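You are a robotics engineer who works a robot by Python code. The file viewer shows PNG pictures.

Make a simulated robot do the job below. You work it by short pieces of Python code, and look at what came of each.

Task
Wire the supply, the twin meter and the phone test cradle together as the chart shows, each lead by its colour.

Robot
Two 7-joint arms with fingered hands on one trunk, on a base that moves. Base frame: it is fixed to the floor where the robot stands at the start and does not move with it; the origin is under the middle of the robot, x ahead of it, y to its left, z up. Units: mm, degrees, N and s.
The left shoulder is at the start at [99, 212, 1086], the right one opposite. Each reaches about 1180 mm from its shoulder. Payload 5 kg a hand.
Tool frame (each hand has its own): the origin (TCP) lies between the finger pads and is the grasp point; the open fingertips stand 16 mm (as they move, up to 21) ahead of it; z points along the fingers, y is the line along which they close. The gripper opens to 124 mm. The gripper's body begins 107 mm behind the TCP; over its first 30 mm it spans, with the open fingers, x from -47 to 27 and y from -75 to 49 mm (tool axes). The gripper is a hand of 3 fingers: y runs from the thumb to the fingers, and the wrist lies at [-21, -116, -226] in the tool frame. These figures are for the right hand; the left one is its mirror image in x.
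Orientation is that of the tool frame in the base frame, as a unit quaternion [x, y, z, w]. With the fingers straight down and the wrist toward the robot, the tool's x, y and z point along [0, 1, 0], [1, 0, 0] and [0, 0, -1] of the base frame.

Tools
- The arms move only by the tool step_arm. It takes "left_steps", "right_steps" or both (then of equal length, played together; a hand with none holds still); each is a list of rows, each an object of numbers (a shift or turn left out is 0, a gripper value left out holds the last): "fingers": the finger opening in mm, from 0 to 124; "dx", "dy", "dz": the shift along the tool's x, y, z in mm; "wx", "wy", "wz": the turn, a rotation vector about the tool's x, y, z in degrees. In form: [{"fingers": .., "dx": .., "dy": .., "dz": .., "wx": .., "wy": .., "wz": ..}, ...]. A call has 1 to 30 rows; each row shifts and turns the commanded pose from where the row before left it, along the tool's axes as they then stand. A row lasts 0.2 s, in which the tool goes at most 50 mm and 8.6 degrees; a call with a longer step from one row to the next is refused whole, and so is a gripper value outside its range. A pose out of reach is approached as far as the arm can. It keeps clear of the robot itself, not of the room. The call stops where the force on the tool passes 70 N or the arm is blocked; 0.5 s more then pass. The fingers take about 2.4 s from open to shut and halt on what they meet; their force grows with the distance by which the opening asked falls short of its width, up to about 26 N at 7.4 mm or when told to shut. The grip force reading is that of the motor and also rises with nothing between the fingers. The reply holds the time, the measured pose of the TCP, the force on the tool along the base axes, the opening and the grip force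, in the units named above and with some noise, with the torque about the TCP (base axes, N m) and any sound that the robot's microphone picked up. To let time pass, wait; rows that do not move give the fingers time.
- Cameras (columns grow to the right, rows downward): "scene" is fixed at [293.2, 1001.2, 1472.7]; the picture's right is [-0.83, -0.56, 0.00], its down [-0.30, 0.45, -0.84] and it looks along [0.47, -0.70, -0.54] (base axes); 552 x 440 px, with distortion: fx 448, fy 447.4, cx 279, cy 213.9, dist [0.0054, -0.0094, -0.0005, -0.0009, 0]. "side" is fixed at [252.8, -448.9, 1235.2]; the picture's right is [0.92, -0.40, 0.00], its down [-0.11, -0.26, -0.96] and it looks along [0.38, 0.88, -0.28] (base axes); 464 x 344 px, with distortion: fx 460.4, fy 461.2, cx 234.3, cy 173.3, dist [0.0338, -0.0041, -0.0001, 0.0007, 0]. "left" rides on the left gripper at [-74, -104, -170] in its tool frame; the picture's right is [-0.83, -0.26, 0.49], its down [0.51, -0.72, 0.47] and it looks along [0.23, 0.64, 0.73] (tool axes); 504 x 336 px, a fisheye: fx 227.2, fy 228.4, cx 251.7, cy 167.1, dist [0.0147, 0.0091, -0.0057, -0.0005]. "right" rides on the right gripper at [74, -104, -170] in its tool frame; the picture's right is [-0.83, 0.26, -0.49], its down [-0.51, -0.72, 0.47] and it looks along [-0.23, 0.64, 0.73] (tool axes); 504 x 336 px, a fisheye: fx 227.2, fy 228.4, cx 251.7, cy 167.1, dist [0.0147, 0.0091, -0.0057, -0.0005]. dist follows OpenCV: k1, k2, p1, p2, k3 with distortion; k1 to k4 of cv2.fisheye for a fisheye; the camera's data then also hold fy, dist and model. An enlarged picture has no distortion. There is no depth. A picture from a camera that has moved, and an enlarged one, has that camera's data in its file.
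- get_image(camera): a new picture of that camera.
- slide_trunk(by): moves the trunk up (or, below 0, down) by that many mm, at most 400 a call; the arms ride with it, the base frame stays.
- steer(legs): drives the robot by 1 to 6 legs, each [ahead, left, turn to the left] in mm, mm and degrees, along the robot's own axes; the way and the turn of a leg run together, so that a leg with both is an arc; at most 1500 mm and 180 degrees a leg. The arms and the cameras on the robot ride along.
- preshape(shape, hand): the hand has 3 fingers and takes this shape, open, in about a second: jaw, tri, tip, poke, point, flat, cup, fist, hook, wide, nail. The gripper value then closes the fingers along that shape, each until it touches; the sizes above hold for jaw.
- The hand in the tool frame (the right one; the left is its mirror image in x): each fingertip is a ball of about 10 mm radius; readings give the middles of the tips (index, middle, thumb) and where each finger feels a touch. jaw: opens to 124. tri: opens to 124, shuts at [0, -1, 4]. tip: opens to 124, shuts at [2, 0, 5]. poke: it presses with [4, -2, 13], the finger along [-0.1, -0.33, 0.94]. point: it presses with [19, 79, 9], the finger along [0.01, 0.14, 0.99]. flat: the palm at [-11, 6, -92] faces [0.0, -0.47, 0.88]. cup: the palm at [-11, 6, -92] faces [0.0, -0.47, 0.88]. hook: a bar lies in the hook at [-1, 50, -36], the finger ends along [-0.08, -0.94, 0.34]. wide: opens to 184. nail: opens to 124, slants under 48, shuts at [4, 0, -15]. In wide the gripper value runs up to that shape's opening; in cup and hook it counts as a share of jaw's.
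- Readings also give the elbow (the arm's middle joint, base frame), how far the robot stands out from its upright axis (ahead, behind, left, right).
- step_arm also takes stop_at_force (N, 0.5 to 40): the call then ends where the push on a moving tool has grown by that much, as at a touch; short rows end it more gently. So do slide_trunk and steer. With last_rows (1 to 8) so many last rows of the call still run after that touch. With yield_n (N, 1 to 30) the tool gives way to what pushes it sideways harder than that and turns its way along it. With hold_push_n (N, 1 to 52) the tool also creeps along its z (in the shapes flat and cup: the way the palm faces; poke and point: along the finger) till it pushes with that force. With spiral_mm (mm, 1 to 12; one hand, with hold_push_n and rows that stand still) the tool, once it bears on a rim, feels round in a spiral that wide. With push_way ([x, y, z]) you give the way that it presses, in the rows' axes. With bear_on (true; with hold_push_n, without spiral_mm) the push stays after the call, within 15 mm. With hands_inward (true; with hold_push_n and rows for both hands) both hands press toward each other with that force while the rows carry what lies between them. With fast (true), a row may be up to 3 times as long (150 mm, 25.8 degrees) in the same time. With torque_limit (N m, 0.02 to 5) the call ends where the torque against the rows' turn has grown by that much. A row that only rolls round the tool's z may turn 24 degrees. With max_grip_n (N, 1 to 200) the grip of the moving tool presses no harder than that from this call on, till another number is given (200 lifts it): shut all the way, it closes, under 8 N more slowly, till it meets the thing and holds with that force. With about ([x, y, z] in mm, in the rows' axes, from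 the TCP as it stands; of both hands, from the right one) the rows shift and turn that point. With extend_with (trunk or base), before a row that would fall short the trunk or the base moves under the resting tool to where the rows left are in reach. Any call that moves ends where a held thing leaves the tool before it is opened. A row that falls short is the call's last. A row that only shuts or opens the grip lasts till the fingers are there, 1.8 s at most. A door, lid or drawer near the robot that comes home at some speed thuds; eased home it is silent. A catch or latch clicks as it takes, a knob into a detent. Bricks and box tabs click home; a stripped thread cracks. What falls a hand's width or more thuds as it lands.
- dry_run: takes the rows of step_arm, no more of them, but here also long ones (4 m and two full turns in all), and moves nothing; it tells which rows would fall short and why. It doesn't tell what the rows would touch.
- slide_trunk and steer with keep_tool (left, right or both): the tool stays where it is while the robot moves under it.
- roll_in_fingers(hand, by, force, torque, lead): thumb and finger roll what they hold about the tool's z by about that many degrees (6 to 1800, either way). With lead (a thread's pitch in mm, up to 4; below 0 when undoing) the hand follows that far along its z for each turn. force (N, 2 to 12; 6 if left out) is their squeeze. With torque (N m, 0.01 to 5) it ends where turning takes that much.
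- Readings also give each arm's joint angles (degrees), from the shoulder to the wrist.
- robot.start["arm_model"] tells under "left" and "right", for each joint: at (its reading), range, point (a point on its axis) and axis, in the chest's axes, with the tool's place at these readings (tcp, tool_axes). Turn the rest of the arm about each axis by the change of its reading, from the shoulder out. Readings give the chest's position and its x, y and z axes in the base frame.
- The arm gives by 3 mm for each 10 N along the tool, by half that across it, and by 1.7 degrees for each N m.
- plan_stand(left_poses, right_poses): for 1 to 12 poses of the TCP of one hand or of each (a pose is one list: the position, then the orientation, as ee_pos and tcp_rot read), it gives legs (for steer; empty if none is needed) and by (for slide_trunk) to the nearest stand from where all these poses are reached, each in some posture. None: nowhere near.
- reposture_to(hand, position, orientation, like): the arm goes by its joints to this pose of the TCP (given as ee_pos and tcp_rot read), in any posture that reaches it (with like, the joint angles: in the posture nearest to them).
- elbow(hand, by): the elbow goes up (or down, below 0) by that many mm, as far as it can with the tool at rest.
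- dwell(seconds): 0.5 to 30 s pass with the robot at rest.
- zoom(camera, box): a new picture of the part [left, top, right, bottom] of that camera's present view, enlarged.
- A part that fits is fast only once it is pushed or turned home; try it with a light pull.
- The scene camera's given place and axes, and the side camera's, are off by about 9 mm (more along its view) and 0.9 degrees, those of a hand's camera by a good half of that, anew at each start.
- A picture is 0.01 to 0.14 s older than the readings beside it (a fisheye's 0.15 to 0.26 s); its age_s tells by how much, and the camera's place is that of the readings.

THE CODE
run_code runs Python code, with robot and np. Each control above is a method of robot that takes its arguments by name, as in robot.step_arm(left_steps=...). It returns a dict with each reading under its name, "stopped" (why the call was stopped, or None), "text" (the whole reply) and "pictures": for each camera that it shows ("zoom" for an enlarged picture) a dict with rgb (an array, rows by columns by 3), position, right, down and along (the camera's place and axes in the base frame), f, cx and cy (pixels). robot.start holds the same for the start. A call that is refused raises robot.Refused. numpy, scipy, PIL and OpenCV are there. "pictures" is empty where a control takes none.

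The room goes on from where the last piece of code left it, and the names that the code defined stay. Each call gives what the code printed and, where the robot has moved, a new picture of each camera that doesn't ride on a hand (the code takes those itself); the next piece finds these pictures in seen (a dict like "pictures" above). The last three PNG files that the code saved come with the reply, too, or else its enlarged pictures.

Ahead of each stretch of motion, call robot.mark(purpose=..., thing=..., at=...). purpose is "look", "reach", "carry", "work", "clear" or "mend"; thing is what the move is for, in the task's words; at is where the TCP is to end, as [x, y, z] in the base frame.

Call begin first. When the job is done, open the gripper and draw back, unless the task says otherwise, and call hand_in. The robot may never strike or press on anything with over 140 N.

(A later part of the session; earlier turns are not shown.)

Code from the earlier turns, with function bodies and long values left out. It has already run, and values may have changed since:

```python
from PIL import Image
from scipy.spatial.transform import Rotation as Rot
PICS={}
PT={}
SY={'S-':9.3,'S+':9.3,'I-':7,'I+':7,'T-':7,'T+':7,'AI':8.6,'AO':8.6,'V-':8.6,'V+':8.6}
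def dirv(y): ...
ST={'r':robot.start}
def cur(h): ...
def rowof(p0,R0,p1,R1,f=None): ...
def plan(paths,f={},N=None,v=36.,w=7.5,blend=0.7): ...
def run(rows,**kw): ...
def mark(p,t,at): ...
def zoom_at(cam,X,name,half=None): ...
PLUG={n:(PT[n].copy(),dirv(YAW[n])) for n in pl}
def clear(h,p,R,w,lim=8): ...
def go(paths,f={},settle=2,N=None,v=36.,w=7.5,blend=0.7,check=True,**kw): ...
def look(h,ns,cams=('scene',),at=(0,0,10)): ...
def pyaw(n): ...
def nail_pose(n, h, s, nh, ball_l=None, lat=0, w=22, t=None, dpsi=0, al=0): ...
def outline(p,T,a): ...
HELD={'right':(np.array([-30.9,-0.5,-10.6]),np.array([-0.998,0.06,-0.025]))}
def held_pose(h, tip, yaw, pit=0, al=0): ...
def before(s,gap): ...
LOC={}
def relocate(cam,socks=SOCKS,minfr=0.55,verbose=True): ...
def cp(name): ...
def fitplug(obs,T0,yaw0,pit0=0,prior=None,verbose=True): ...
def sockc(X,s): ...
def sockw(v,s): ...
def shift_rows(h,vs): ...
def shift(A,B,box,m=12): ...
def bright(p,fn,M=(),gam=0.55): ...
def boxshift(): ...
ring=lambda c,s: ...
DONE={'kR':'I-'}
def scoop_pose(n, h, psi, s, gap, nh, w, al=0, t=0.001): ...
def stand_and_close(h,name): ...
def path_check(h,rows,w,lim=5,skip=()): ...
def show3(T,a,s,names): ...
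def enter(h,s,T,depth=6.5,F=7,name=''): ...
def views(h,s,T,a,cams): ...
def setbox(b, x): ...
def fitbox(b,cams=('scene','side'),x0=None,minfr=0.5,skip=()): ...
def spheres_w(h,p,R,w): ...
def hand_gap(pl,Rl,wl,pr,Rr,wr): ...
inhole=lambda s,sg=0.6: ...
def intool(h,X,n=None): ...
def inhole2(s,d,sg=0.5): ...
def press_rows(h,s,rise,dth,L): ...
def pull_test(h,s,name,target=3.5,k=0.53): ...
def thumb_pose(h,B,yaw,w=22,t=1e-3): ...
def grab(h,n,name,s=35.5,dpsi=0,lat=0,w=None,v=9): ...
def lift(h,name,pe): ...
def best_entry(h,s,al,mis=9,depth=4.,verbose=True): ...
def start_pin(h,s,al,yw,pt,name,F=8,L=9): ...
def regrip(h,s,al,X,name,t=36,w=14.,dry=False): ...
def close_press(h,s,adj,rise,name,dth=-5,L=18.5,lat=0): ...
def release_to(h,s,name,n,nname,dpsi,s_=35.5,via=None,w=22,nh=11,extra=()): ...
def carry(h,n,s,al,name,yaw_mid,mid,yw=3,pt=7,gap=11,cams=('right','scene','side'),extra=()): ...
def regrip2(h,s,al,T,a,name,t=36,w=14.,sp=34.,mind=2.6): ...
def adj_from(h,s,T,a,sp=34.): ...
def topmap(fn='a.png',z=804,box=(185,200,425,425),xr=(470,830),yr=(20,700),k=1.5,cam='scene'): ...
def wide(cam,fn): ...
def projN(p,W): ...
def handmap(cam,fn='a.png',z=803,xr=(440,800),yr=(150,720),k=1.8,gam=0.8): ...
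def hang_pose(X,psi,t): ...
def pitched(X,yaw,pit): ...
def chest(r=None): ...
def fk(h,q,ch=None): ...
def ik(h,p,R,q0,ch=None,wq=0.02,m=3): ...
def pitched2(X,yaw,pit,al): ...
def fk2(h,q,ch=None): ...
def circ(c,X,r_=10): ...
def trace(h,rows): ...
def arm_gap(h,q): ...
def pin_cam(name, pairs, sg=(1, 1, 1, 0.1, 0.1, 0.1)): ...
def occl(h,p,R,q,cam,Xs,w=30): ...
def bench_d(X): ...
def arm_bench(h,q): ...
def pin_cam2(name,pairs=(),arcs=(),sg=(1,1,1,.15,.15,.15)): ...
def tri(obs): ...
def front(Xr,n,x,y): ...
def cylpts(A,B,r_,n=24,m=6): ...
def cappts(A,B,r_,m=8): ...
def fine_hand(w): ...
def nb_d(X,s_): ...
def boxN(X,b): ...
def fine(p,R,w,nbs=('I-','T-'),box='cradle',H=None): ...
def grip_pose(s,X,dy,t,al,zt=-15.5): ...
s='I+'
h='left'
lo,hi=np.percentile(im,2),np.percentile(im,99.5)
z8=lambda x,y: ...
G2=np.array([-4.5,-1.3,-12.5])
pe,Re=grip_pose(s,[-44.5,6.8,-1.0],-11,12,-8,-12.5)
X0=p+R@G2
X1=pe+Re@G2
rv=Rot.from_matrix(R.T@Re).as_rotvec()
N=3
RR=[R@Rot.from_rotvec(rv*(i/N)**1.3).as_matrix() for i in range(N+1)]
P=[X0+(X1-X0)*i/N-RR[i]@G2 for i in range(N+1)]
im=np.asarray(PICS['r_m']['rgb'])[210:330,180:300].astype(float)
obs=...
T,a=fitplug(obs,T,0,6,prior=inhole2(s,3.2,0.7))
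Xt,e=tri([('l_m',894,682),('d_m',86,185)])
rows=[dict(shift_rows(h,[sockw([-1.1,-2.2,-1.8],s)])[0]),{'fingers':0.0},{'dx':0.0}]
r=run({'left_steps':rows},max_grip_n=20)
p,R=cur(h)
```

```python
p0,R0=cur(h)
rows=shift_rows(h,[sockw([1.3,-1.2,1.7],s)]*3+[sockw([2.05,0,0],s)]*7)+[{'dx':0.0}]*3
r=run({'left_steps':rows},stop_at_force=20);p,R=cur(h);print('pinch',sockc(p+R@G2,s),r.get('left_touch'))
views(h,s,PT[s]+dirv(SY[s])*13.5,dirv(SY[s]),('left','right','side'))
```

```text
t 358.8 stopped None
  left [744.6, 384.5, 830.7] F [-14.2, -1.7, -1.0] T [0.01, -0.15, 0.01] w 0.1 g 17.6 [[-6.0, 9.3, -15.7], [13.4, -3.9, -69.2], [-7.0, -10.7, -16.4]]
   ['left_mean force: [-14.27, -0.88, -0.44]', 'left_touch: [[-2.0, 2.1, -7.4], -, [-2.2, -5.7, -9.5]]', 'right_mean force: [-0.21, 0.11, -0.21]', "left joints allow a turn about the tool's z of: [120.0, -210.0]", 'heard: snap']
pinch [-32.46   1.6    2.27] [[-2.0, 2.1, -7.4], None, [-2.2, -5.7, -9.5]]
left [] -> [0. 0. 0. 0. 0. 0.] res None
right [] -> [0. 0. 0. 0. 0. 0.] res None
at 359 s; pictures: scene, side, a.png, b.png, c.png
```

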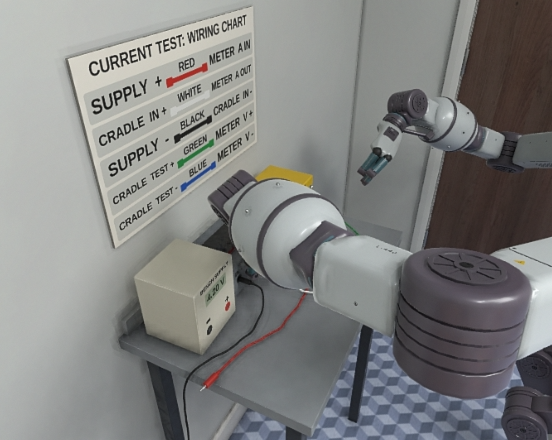

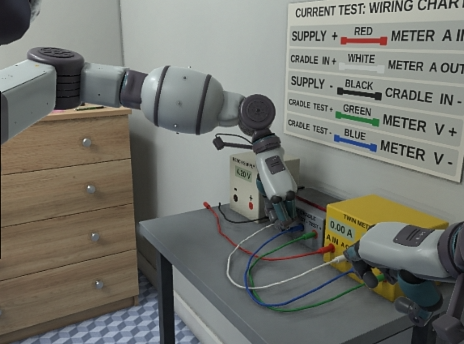

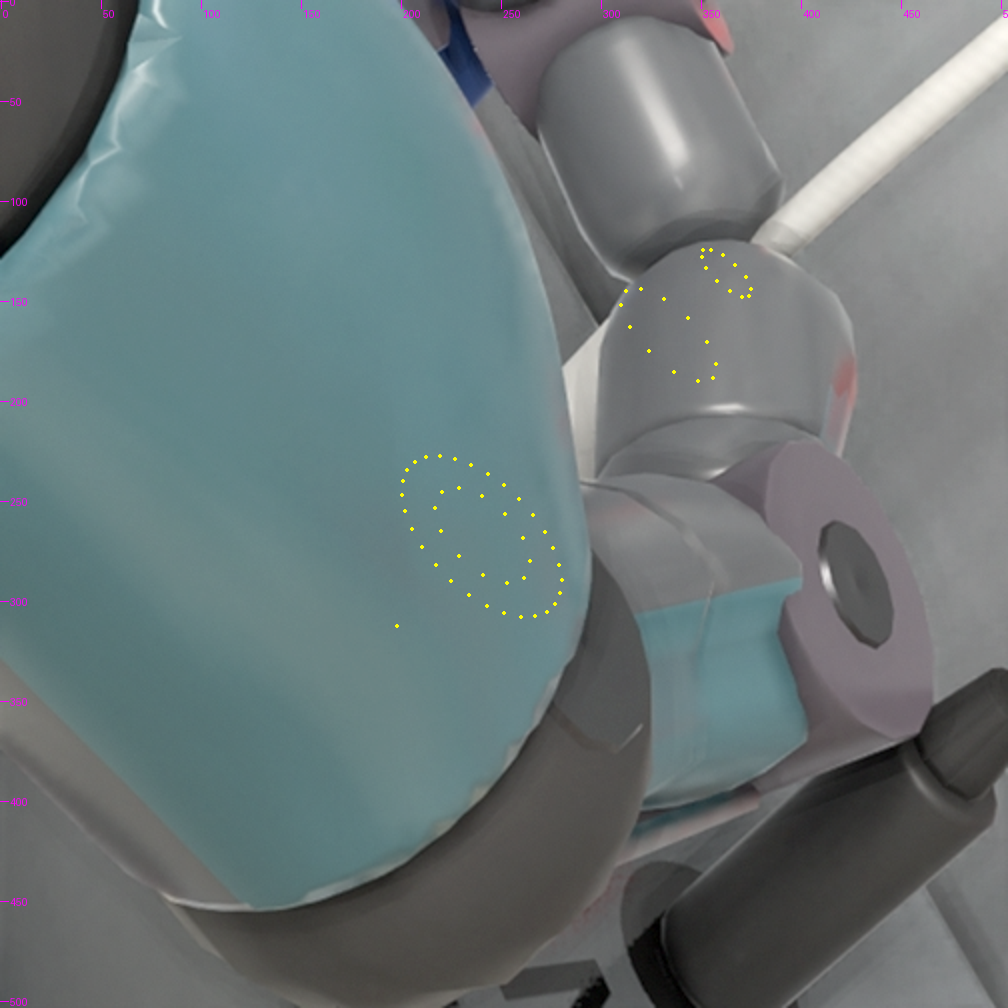

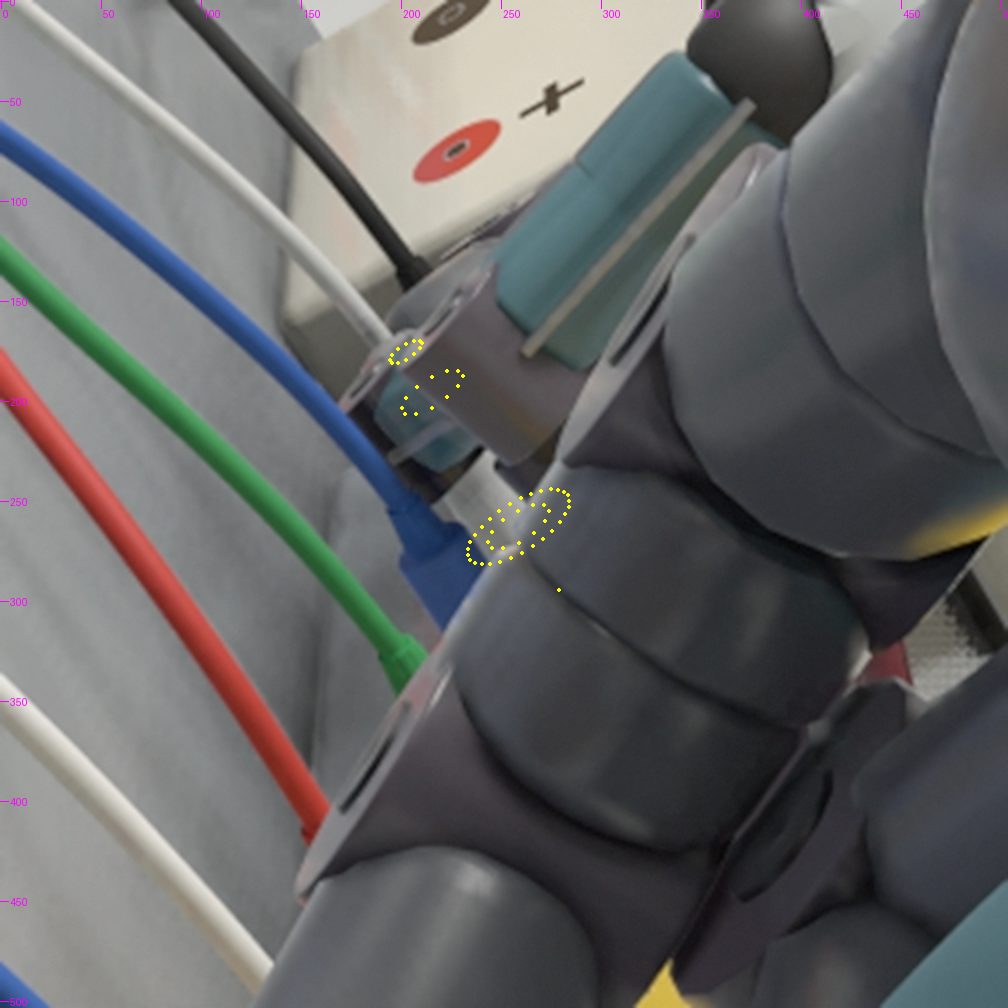

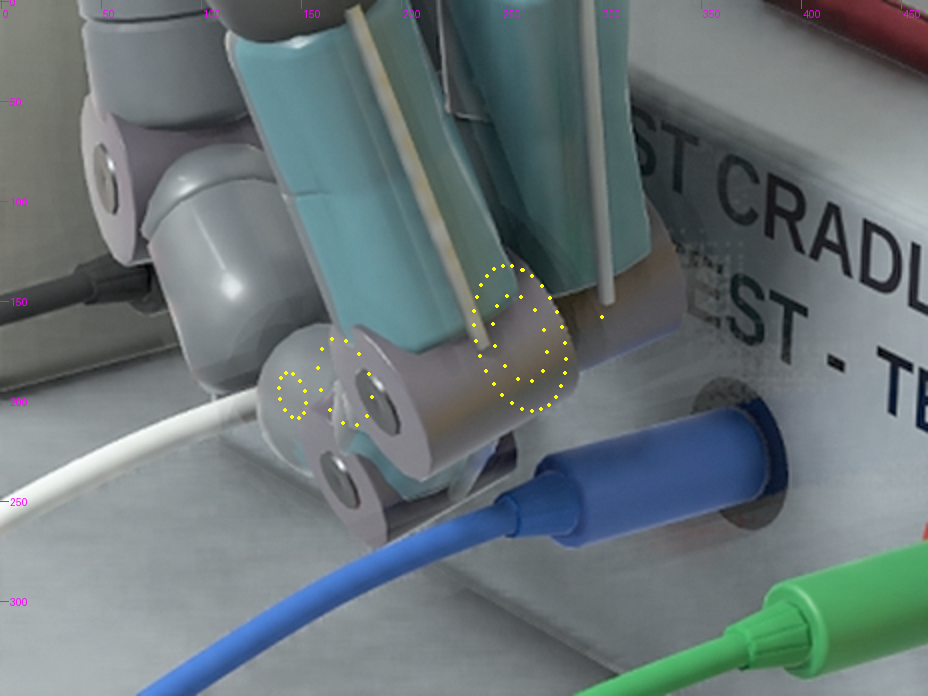

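```python
r=pull_test(h,s,'white lead in cradle IN+',3.8,0.53)
LOC.clear();p=zoom_at('scene',[668,630,806],'s_t',40);bright(p,'b.png',(),0.8);p=zoom_at('side',[668,630,806],'d_t',30);bright(p,'c.png',(),0.8);topmap('a.png')
```

```text
t 360.6 stopped None
  left [740.2, 383.4, 830.1] F [-1.3, -0.5, -0.9] T [0.01, 0.02, 0.05] w 0.0 g 4.9 [[-5.9, 7.9, -14.1], [11.8, -3.7, -63.5], [-2.6, -11.3, -16.1]]
   ['left_mean force: [-0.88, 0.7, -1.26]', 'left_touch: [[-0.3, 0.8, -8.7], -, [1.0, -4.5, -8.3]]', 'right_mean force: [-0.37, -0.11, -0.17]', "left joints allow a turn about the tool's z of: [120.0, -210.0]"]
pull -0.7812227632624891 moved [-4.51 -0.52 -0.6 ]
at 361 s; pictures: scene, side, b.png, c.png, a.png
```

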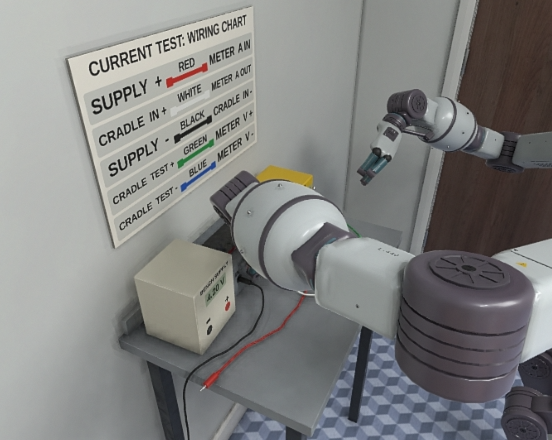

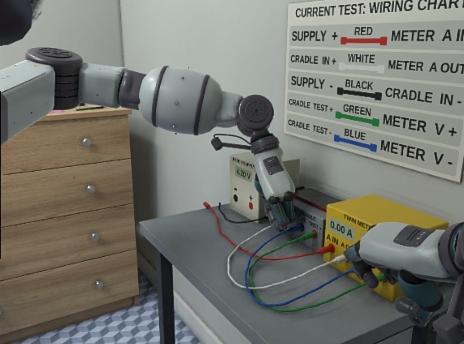

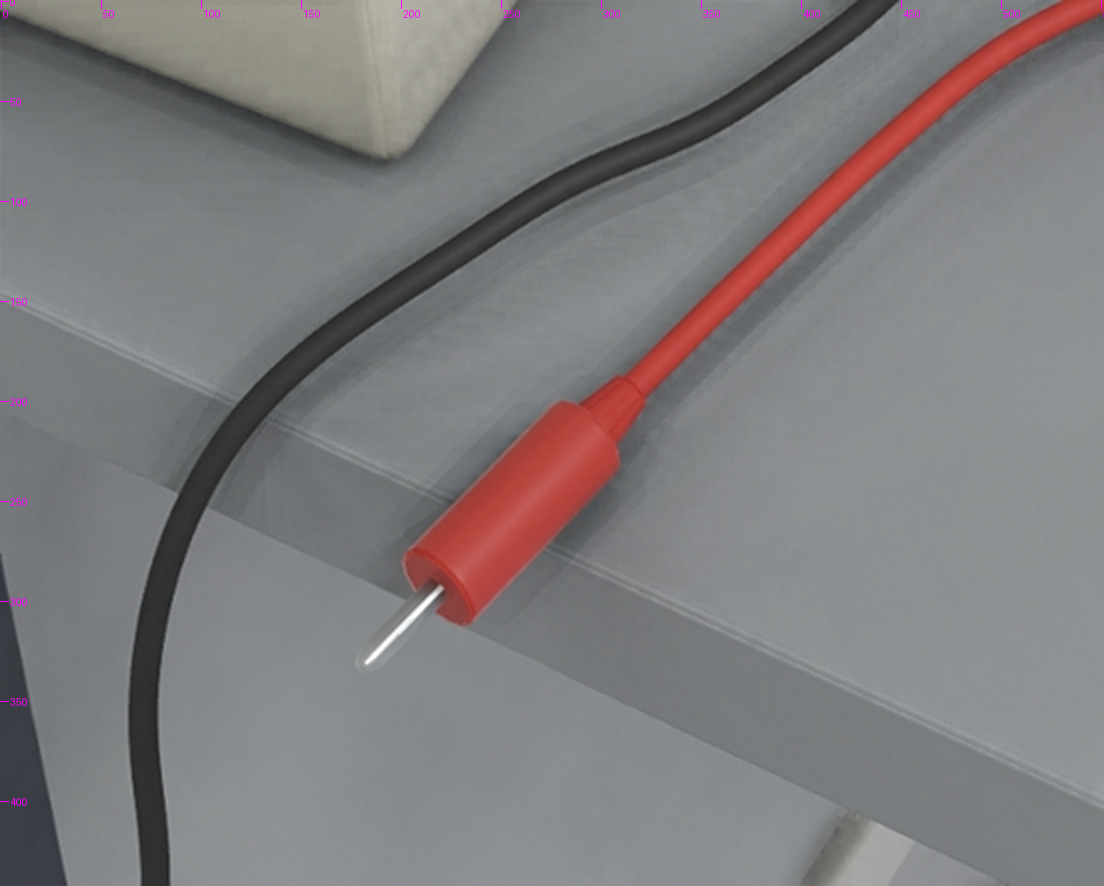

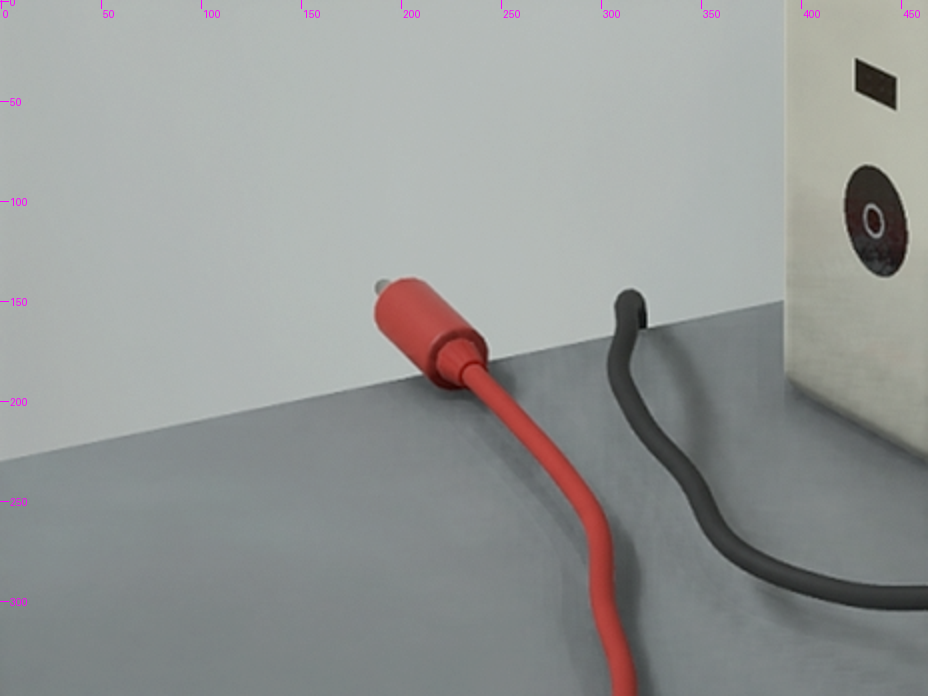

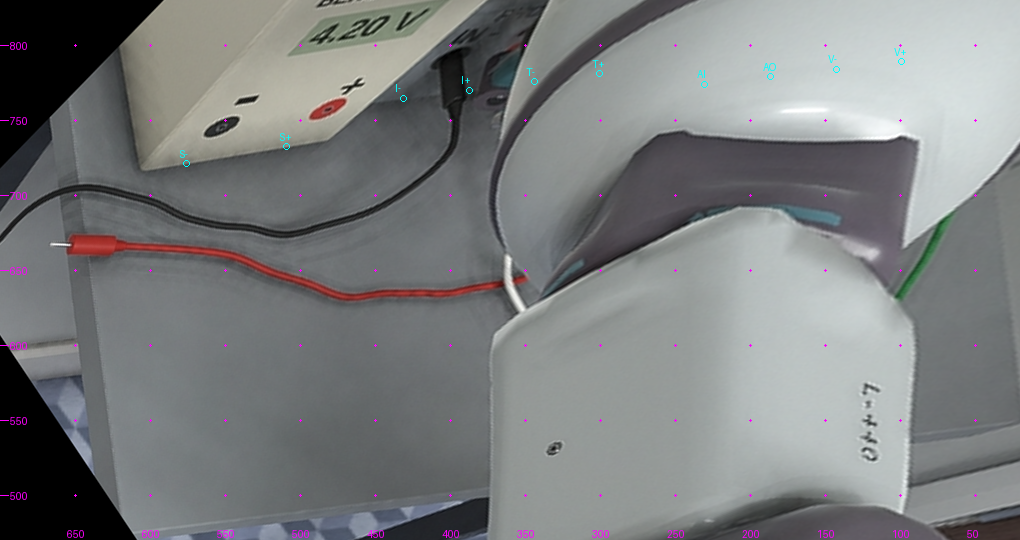

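```python
obs=[('s_t',0,362,667,0.4),('s_t',13.5,437,590,0.4),('s_t','e',445,508),('s_t','e',535,420),('s_t','e',510,580),('s_t','e',600,485),('s_t',49.7,636,389,0.5),('d_t',49.7,471,374,0.4),('d_t','e',440,301),('d_t','e',400,353),('d_t',0,381,286,0.6)]
PLUG['rL']=fitplug(obs,np.array([667,668,806.]),88,0)
p0,R0=cur(h);mark('work','white lead in cradle IN+: light pull',p0+sockw([-4,0,0],s))
r=run({'left_steps':shift_rows(h,[sockw([-2.3,0,0],s)]*2)+[{'dx':0.0}]*3});print(np.array(r['left_mean force'])@dirv(SY[s]),sockc(cur(h)[0]+cur(h)[1]@G2,s))
views(h,s,PT[s]+dirv(SY[s])*13.5,dirv(SY[s]),('left','right'))
```

```text
tip [666.94 667.54 804.68] yaw 87.5 pitch -1.6 sd [0.35 0.27 0.48 0.58 0.75]
  res s/0:[-0.2, 0.1] s/13.5:[0.1, -0.2] s/e:[2.7] s/e:[1.7] s/e:[0.3] s/e:[-0.2] s/49.7:[-0.8, -0.2] d/49.7:[0.9, -0.2] d/e:[-1.3] d/e:[1.9] d/0:[0.5, 0.6]
t 362.1 stopped None
  left [737.6, 383.8, 830.8] F [5.8, 0.4, -0.7] T [-0.02, 0.08, 0.07] w 0.0 g 10.2 [[-5.9, 7.9, -14.1], [11.8, -3.7, -63.5], [-1.8, -11.8, -14.4]]
   ['left_mean force: [6.13, 1.67, -0.23]', 'left_touch: [[-0.3, -0.3, -7.4], -, [0.2, -3.7, -6.3]]', 'right_mean force: [-0.08, 0.14, 0.33]', "left joints allow a turn about the tool's z of: [120.0, -210.0]"]
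6.295409135430506 [-39.45   1.87   2.39]
left [] -> [0. 0. 0. 0. 0. 0.] res None
right [] -> [0. 0. 0. 0. 0. 0.] res None
at 362 s; pictures: scene, side, a.png, b.png
```

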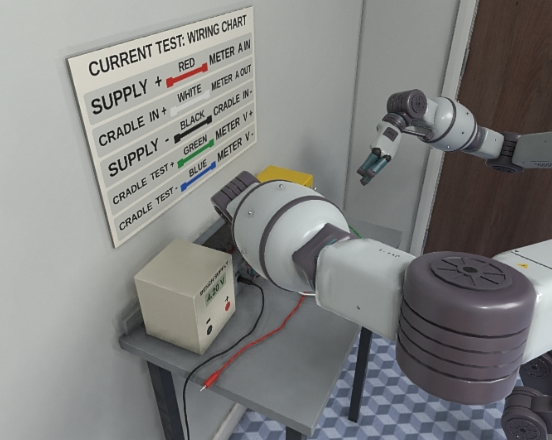

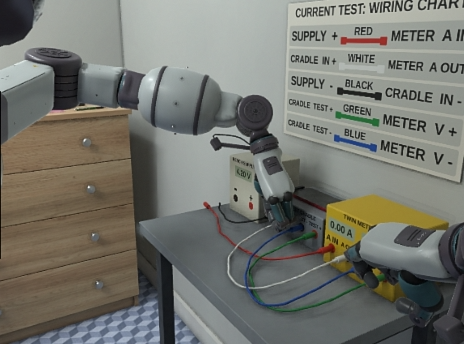

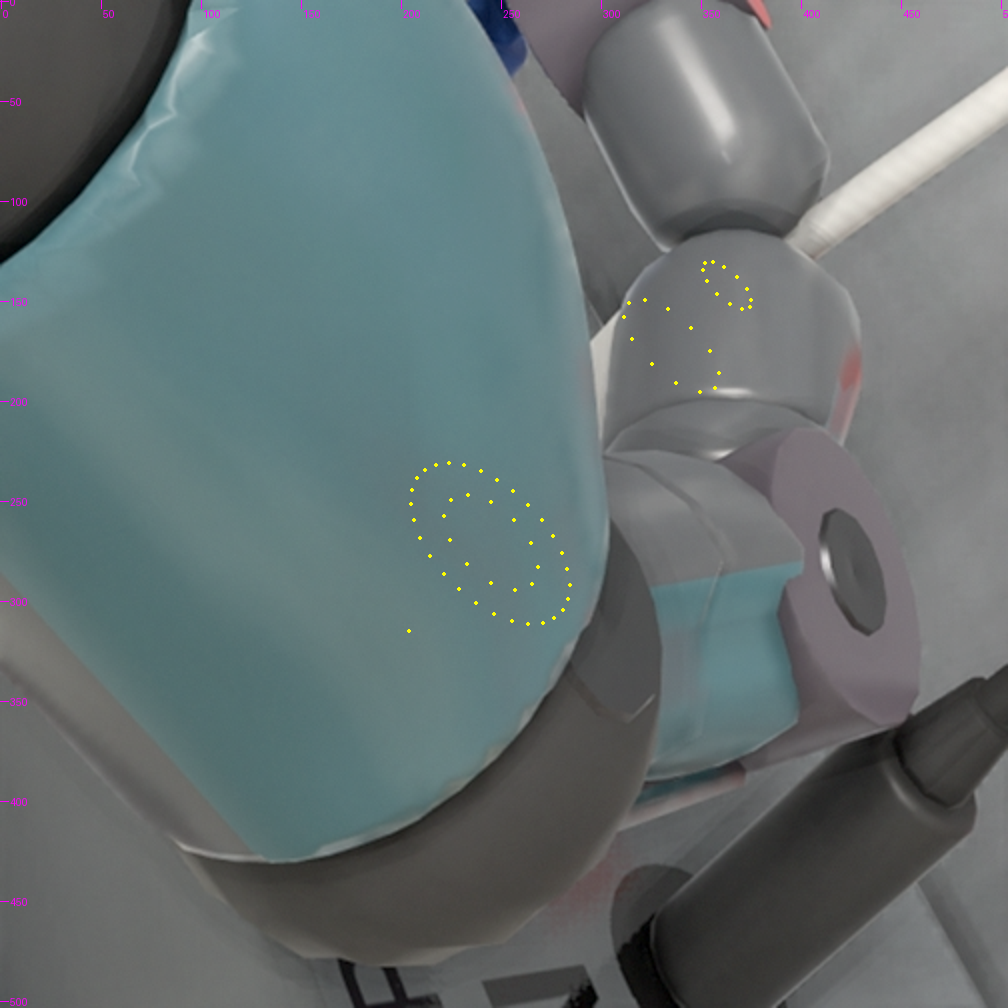

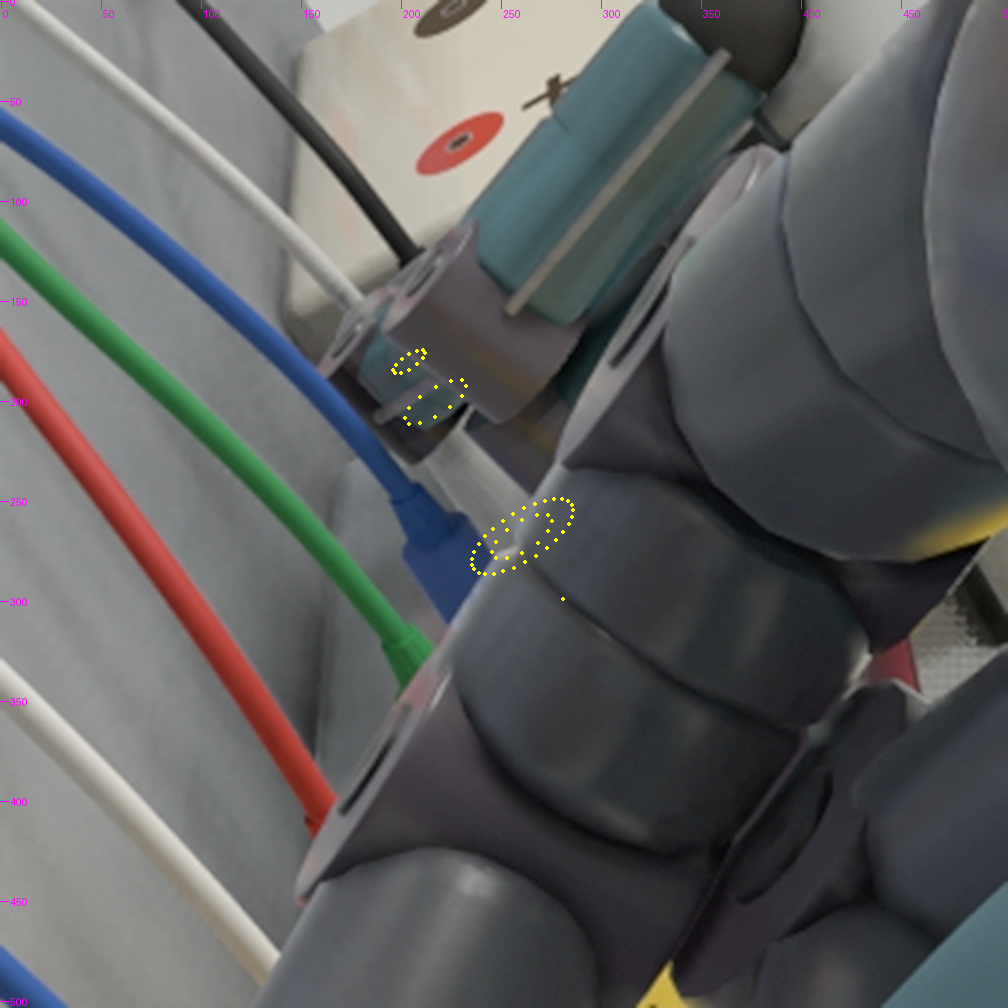

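```python
DONE['wL']='I+';PLUG['wL']=(PT['I+']+dirv(SY['I+'])*13.5,dirv(SY['I+']))
fitbox('supply')
Tr,ar=PLUG['rL'];PLUG['rL']=(np.array([Tr[0],Tr[1],805.6]),dirv(pyaw('rL')))
for sp in (35,36.5):
    for dp in (0,4,8):
        pg,Rg=nail_pose('rL',h,sp,0,w=19,dpsi=dp);print(sp,dp,pg.round(1),[c for c in clear(h,pg,Rg,19,16) if c[2]=='supply'][:3],fine(pg,Rg,19,nbs=(),box='supply')[:2],'nails from edge',[round(-bench_d(pg+Rg@np.array(v)-[0,0,18])*1,1) for v in ((-5,15,-3),(-3,-15,-3))])
HELD[h]=(np.array([32.5,0.5,-11.5]),np.array([1,0.0,-0.05]));s='S+'
for al in (-40,-35,-30,-25,-20,0,20):
    for yw,pt in ((0,8),(-4,7),(4,7)):
        pe,Re=held_pose(h,PT[s]+dirv(SY[s])*4.5,SY[s]+yw,pt,al);print(al,yw,pt,[c for c in clear(h,pe,Re,5,8) if c[2]!='rL' and c[1] not in ('mpip','mdip')][:4],fine(pe,Re,4.5,nbs=(),box='supply')[:2])
```

```text
supply [ 0.24 -0.05 -0.05] [('scene', 'S-', np.float64(1.0)), ('scene', 'S+', np.float64(0.97)), ('side', 'S-', np.float64(0.83)), ('side', 'S+', np.float64(0.93))] res [ 0.1 -0.6  0.2 -1.1 -0.4 -1.3 -0.5 -1.4]
35 0 [665.6 636.9 797.9] [(7.8, 'mcp', 'supply'), (8.6, 'pip', 'supply')] [(8.1, 'PIP', 'supply'), (8.7, 'iprox', 'supply')] nails from edge [np.float64(9.5), np.float64(2.5)]
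35 4 [665.3 636.9 797.9] [(10.1, 'mcp', 'supply'), (12.2, 'pip', 'supply')] [(12.4, 'PIP', 'supply'), (12.4, 'iprox', 'supply')] nails from edge [np.float64(8.5), np.float64(3.5)]
35 8 [665.  636.9 797.9] [(12.6, 'mcp', 'supply'), (15.9, 'pip', 'supply')] [(15.7, 'iprox', 'supply'), (16.7, 'PIP', 'supply')] nails from edge [np.float64(7.4), np.float64(4.6)]
36.5 0 [665.6 635.4 797.9] [(6.6, 'mcp', 'supply'), (7.1, 'pip', 'supply'), (15.6, 'dip', 'supply')] [(6.6, 'PIP', 'supply'), (7.2, 'iprox', 'supply')] nails from edge [np.float64(11.0), np.float64(4.0)]
36.5 4 [665.3 635.4 797.9] [(8.8, 'mcp', 'supply'), (10.7, 'pip', 'supply')] [(10.9, 'PIP', 'supply'), (11.0, 'iprox', 'supply')] nails from edge [np.float64(10.0), np.float64(5.0)]
36.5 8 [665.  635.4 797.9] [(11.2, 'mcp', 'supply'), (14.4, 'pip', 'supply')] [(14.2, 'iprox', 'supply'), (15.2, 'PIP', 'supply')] nails from edge [np.float64(8.9), np.float64(6.1)]
-40 0 8 [(2.2, 'body', 'supply')] [(1.9, 'mPIP', 'supply'), (4.8, 'mprox', 'supply')]
-40 -4 7 [(2.3, 'body', 'supply')] [(4.1, 'mPIP', 'supply'), (6.6, 'mprox', 'supply')]
-40 4 7 [(0.1, 'body', 'supply'), (7.4, 'pip', 'kR')] [(0.1, 'mPIP', 'supply'), (3.4, 'mprox', 'supply')]
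-35 0 8 [(2.2, 'body', 'supply'), (5.7, 'palm2', 'supply')] [(2.3, 'mPIP', 'supply'), (5.1, 'mprox', 'supply')]
-35 -4 7 [(2.4, 'body', 'supply'), (5.6, 'palm2', 'supply')] [(4.5, 'mPIP', 'supply'), (6.9, 'mprox', 'supply')]
-35 4 7 [(-0.1, 'body', 'supply'), (4.9, 'palm2', 'supply'), (6.5, 'pip', 'kR')] [(0.4, 'mPIP', 'supply'), (3.6, 'mmid', 'supply')]
-30 0 8 [(-2.2, 'palm2', 'supply'), (4.2, 'body', 'supply')] [(2.7, 'mPIP', 'supply'), (5.3, 'mprox', 'supply')]
-30 -4 7 [(-2.2, 'palm2', 'supply'), (4.0, 'body', 'supply')] [(4.8, 'mPIP', 'supply'), (7.0, 'mprox', 'supply')]
-30 4 7 [(-4.0, 'palm2', 'supply'), (2.3, 'body', 'supply'), (7.1, 'pip', 'kR')] [(0.7, 'mPIP', 'supply'), (3.6, 'mprox', 'supply')]
-25 0 8 [(-5.4, 'palm2', 'supply'), (5.3, 'body', 'supply'), (7.1, 'palm', 'supply')] [(3.0, 'mPIP', 'supply'), (5.3, 'mprox', 'supply')]
-25 -4 7 [(-5.1, 'palm2', 'supply'), (4.6, 'body', 'supply'), (7.1, 'palm', 'supply')] [(5.1, 'mPIP', 'supply'), (7.0, 'mprox', 'supply')]
-25 4 7 [(-8.5, 'palm2', 'supply'), (4.0, 'body', 'supply'), (6.6, 'palm', 'supply')] [(0.9, 'mPIP', 'supply'), (3.5, 'mprox', 'supply')]
-20 0 8 [(-3.9, 'palm2', 'supply'), (0.0, 'palm', 'supply'), (5.5, 'body', 'supply')] [(3.4, 'mPIP', 'supply'), (5.2, 'mprox', 'supply')]
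-20 -4 7 [(-4.2, 'palm2', 'supply'), (0.1, 'palm', 'supply'), (4.3, 'body', 'supply')] [(5.4, 'mPIP', 'supply'), (7.0, 'mprox', 'supply')]
-20 4 7 [(-6.2, 'palm2', 'supply'), (-1.3, 'palm', 'supply'), (4.6, 'body', 'supply')] [(1.1, 'mPIP', 'supply'), (3.3, 'mprox', 'supply')]
0 0 8 [(-5.7, 'palm', 'supply'), (-3.8, 'palm2', 'supply'), (-3.5, 'body', 'supply'), (5.8, 'mmcp', 'supply')] [(4.7, 'mPIP', 'supply'), (5.7, 'mprox', 'supply')]
0 -4 7 [(-7.2, 'body', 'supply'), (-6.9, 'palm', 'supply'), (-6.1, 'palm2', 'supply'), (6.4, 'mmcp', 'supply')] [(6.3, 'mPIP', 'supply'), (7.3, 'mprox', 'supply')]
0 4 7 [(-8.1, 'palm', 'supply'), (-4.1, 'palm2', 'supply'), (-2.2, 'body', 'supply'), (2.6, 'mmcp', 'supply')] [(2.3, 'mPIP', 'supply'), (3.1, 'mprox', 'supply')]
20 0 8 [(-18.5, 'body', 'supply'), (-8.4, 'palm2', 'supply'), (-6.1, 'palm', 'supply'), (5.8, 'mmcp', 'supply')] [(5.9, 'mPIP', 'supply'), (6.9, 'mprox', 'supply')]
20 -4 7 [(-27.2, 'body', 'supply'), (-14.4, 'palm2', 'supply'), (-9.9, 'palm', 'supply'), (4.5, 'mmcp', 'supply')] [(6.1, 'mDIP', 'supply'), (6.5, 'mPIP', 'supply')]
20 4 7 [(-13.5, 'body', 'supply'), (-6.0, 'palm2', 'supply'), (-6.0, 'palm', 'supply'), (3.8, 'mmcp', 'supply')] [(3.9, 'mPIP', 'supply'), (4.9, 'mprox', 'supply')]
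at 362 s; pictures: 1532_zoom.png, 1533_zoom.png, 1534_zoom.png
```

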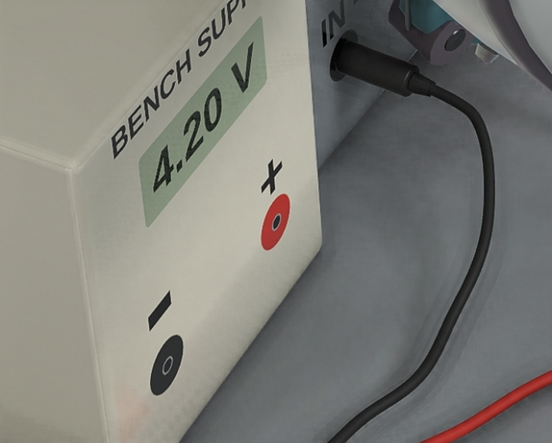

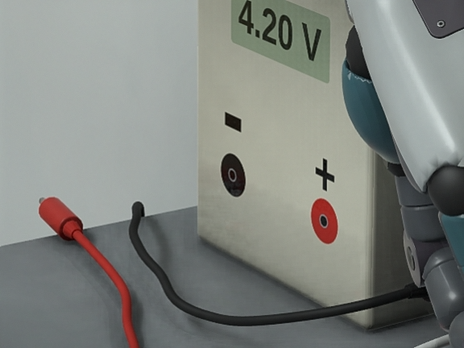

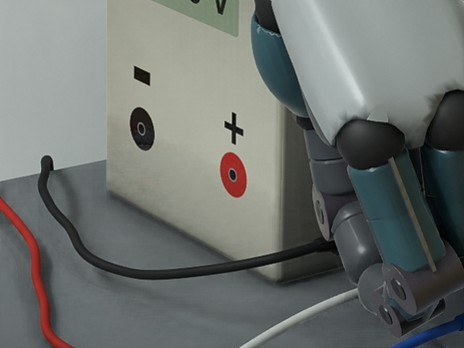

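```python
s='I+';p0,R0=cur(h);mark('clear','white lead, left plug',p0+sockw([-14,0,24],s))
r=run({'left_steps':[dict(shift_rows(h,[sockw([2.0,0,0.5],s)])[0],fingers=7.0),{'dx':0.0}]})
p0,R0=cur(h);ph,Rh=nail_pose('rL',h,36,12,w=19,dpsi=5);rv=Rot.from_matrix(R0.T@Rh).as_rotvec();Rf=lambda f:R0@Rot.from_rotvec(rv*f).as_matrix()
wps=[(p0+sockw([-9,1,20],s),R0,10),(np.array([672,402,868.]),Rf(.15),28),(np.array([625,510,862.]),Rf(.55),34),(np.array([640,618,838.]),Rf(.95),30),(ph+[-3,0,10],Rh,16),(ph,Rh,10)]
rows=plan({h:wps});path_check(h,rows,15,6);q=np.array(ST['r']['left_joint angles']);gs=[]
for p,R in trace(h,rows): q,e=ik(h,p,R,q);gs.append(min(arm_gap(h,q)[0],arm_bench(h,q)))
print(len(gs),min(gs),robot.dry_run(**rows)['text'][:200])
```

```text
t 363.0 stopped None
  left [736.8, 383.1, 830.5] F [0.4, 0.6, 0.6] T [0.0, 0.0, 0.03] w 7.5 g 0.0 [[-5.7, 14.4, -14.4], [12.9, -5.2, -56.8], [-2.4, -14.8, -16.1]]
   ["left joints allow a turn about the tool's z of: [120.0, -210.0]"]
20 51.1 every row is in reach
left fingertips at the last pose, as now bent (base frame): [[679.0, 631.0, 825.0], [659.0, 648.0, 869.0], [650.0, 632.0, 829.0]]
at 363 s; pictures: scene, side
```

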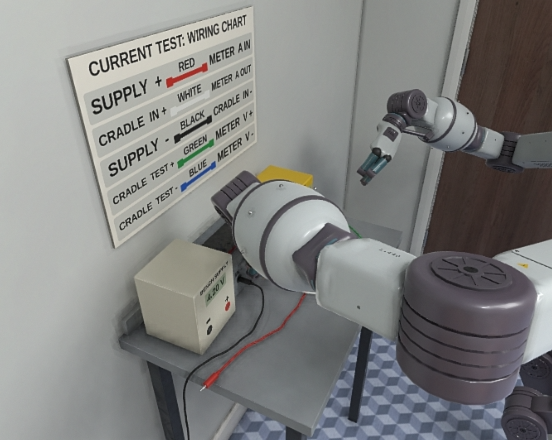

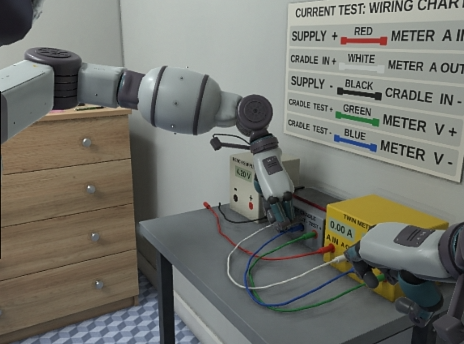

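```python
mark('reach','red lead, left plug',ph)
r=go({h:wps},f={h:{4:19}},settle=3)
if r:
    relocate('left',socks=['S+','S-'])
    look('left',['rL'],('side','scene'),at=(0,0,5));print(r['left_joint angles'],r['left_elbow'],ph)
```

```text
t 367.7 stopped None
  left [665.1, 637.1, 812.2] F [-0.6, 0.1, -0.3] T [-0.02, 0.0, -0.02] w 16.7 g 0.2 [[-5.1, 18.9, -14.1], [12.9, -5.2, -56.8], [-3.1, -20.0, -17.0]]
   ['left_mean force: [0.13, 0.08, 0.03]', 'right_mean force: [0.06, -0.38, 0.13]', "left joints allow a turn about the tool's z of: [180.0, -160.0]"]
left [('S+', [0.3, 0.0], np.float64(1.0)), ('S-', [0.2, 0.0], np.float64(1.0))] -> [ 0.05 -0.   -0.27  0.02  0.02  0.02] res 0.1
[-20.2, 86.1, 52.4, 102.7, 77.5, -50.7, 15.8] [106.8, 691.5, 1064.9] [665.2  635.87 809.9 ]
at 368 s; pictures: scene, side, a.png, b.png, c.png
```

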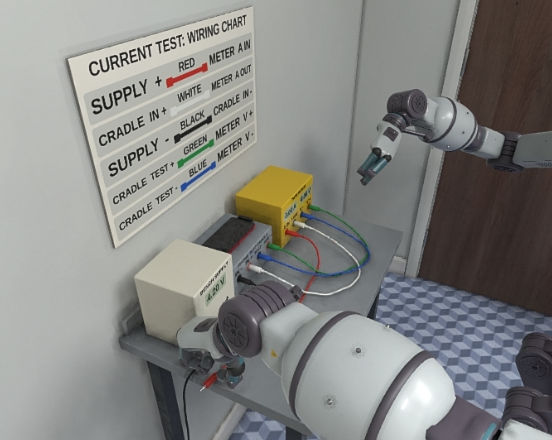

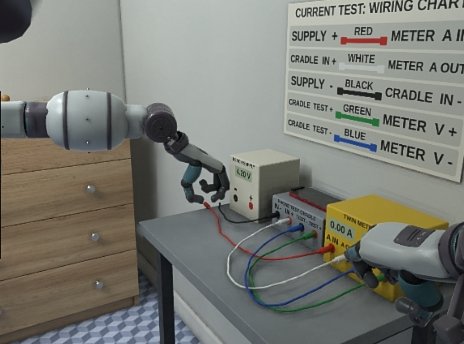

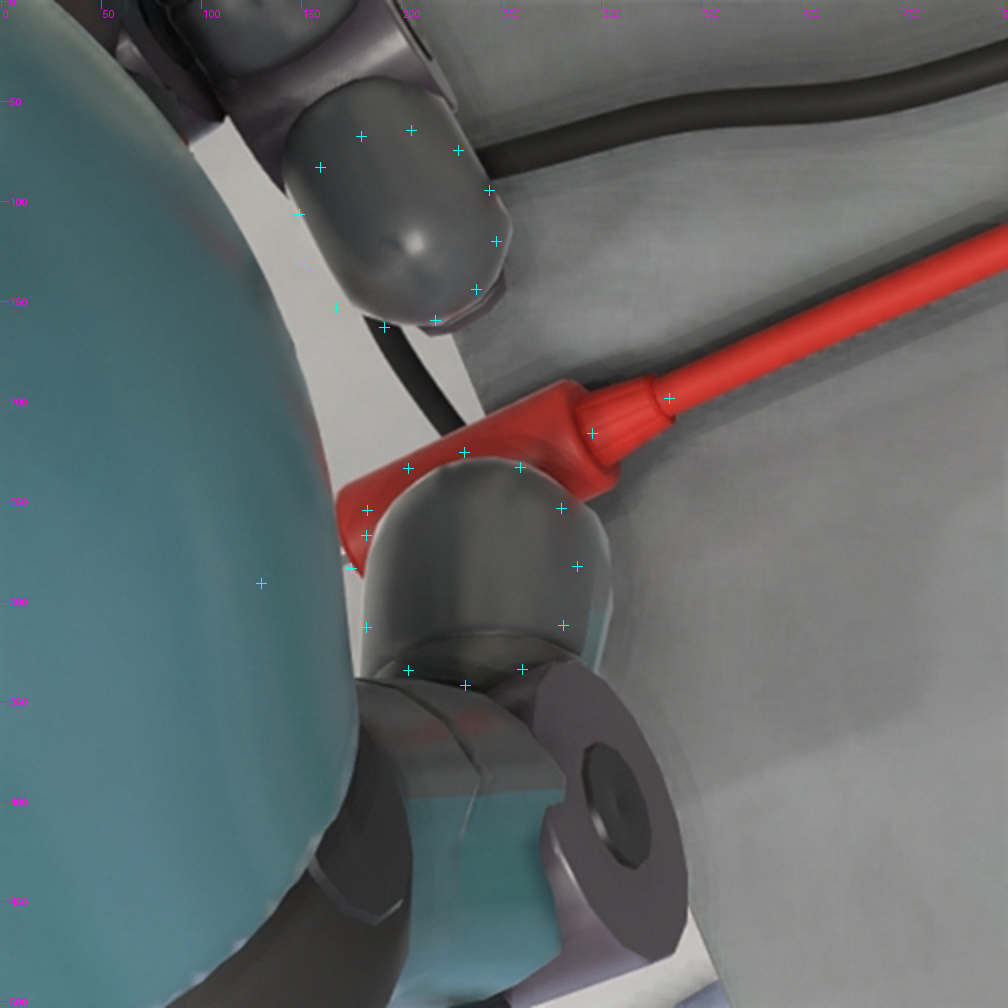

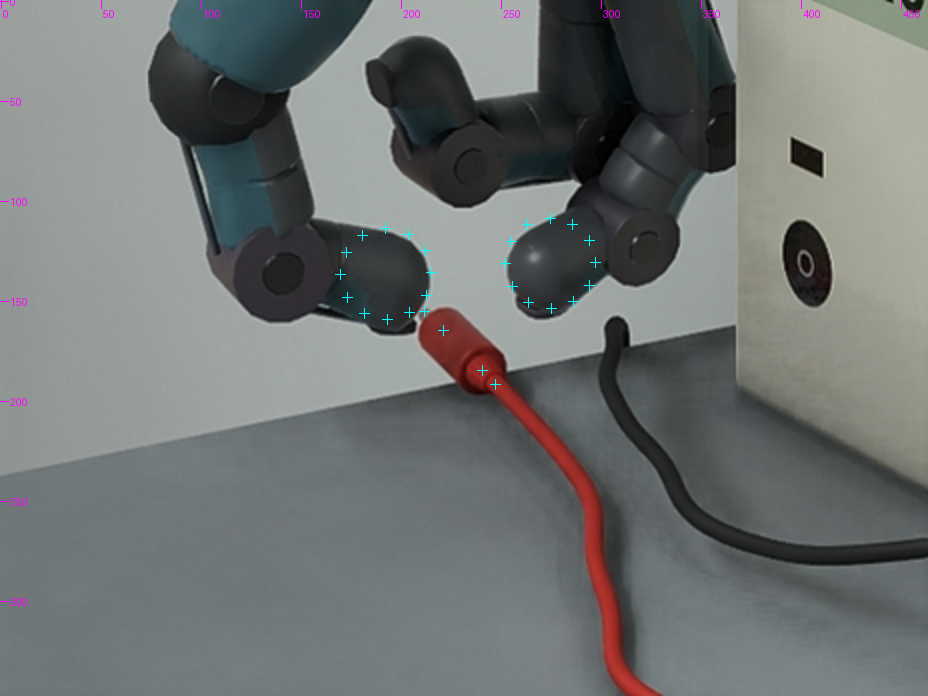

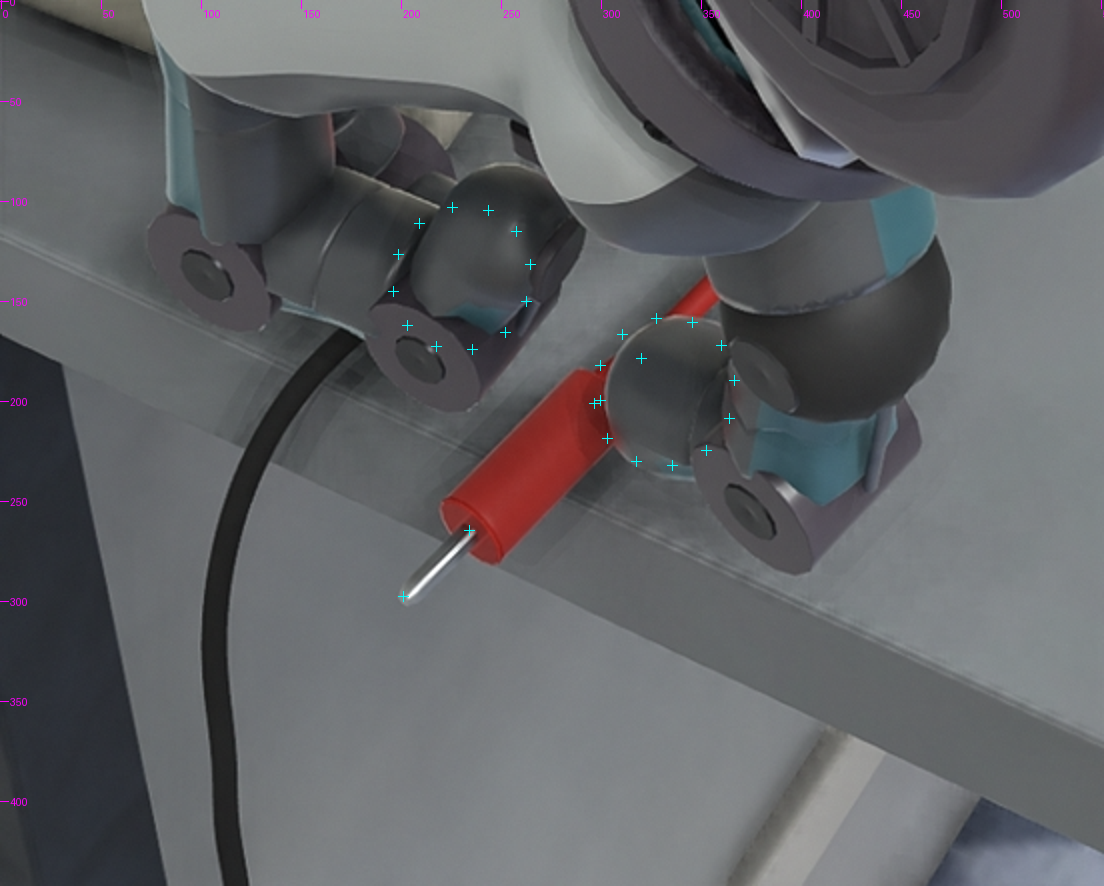

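```python
r=grab('left','rL','red lead, left plug',36.0,5,0.0)
print(r.get('left_touch'))
look('left',['rL'],('scene',),at=(5,0,-10))
s='S+';HELD[h]=(np.array([32.5,2.0,-11.5]),np.array([1,0.09,-0.05]))
pe,Re=held_pose(h,before(s,13),SY[s]-3,7.5,-36)
wl=[(*held_pose(h,[640,625,858],78,2,-3),20),(*held_pose(h,[652,560,872],48,3,-14),28),(*held_pose(h,[682,510,856],17,6,-29),24),(pe-dirv(SY[s])*12+[0,0,2],Re,16),(pe,Re,11)]
rows=plan({h:wl});path_check(h,rows,5,8,skip=('rL',));q=np.array(ST['r']['left_joint angles']);gs=[]
for p,R in trace(h,rows)+[held_pose(h,PT[s]+dirv(SY[s])*4,SY[s]-3,7.5,-36)]: q,e=ik(h,p,R,q);gs.append(arm_gap(h,q)[0])
print(len(gs),np.round(gs),q.round(),robot.dry_run(**rows)['text'][:200])
```

```text
t 368.6 stopped None
  left [665.9, 634.7, 794.8] F [0.7, 0.1, 0.9] T [0.03, 0.0, 0.0] w 16.8 g 0.0 [[-5.1, 18.9, -14.1], [12.9, -5.2, -56.8], [-3.1, -20.0, -17.0]]
   ["left joints allow a turn about the tool's z of: [180.0, -160.0]"]
t 369.9 stopped None
  left [664.8, 634.9, 796.5] F [0.4, 0.3, 3.3] T [0.01, -0.05, -0.02] w 19.2 g 0.1 [[-5.1, 18.9, -14.1], [12.9, -5.2, -56.8], [-1.1, -20.9, -17.3]]
   ['left_mean force: [0.23, 0.25, 1.74]', 'left_touch: [[-10.4, 12.2, -4.8], -, -]', 'right_mean force: [0.02, 0.09, 0.11]', "left joints allow a turn about the tool's z of: [180.0, -160.0]"]
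  stand z 796.5
t 371.6 stopped None
  left [664.8, 634.5, 796.1] F [0.7, 0.1, 2.7] T [0.02, -0.04, 0.02] w 6.4 g 4.4 [[-6.7, 11.7, -14.8], [12.3, -4.7, -65.7], [-3.9, -14.5, -17.0]]
   ['left_mean force: [0.97, 0.4, 2.49]', 'left_touch: [[-6.3, 5.3, -11.4], -, [-4.1, -7.2, -14.3]]', 'right_mean force: [-0.47, 0.28, -0.04]', "left joints allow a turn about the tool's z of: [180.0, -160.0]"]
[[-6.3, 5.3, -11.4], None, [-4.1, -7.2, -14.3]]
  row 0 [662. 630. 801.] [(6.6, 'mcp', 'supply'), (7.1, 'pip', 'supply')]
  row 1 [654. 620. 814.] [(1.8, 'pip', 'supply'), (6.9, 'mcp', 'supply')]
18 [117. 124. 135. 144. 146. 141. 135. 130. 125. 118. 111. 104.  97.  87.  76.  70.  68.  65.] [-25. 113.  52.  99.  95. -70. -49.] every row is in reach
left fingertips at the last pose, as now bent (base frame): [[685.0, 489.0, 829.0], [699.0, 476.0, 883.0], [681.0, 510.0, 846.0]]
at 372 s; pictures: scene, side, a.png, b.png
```

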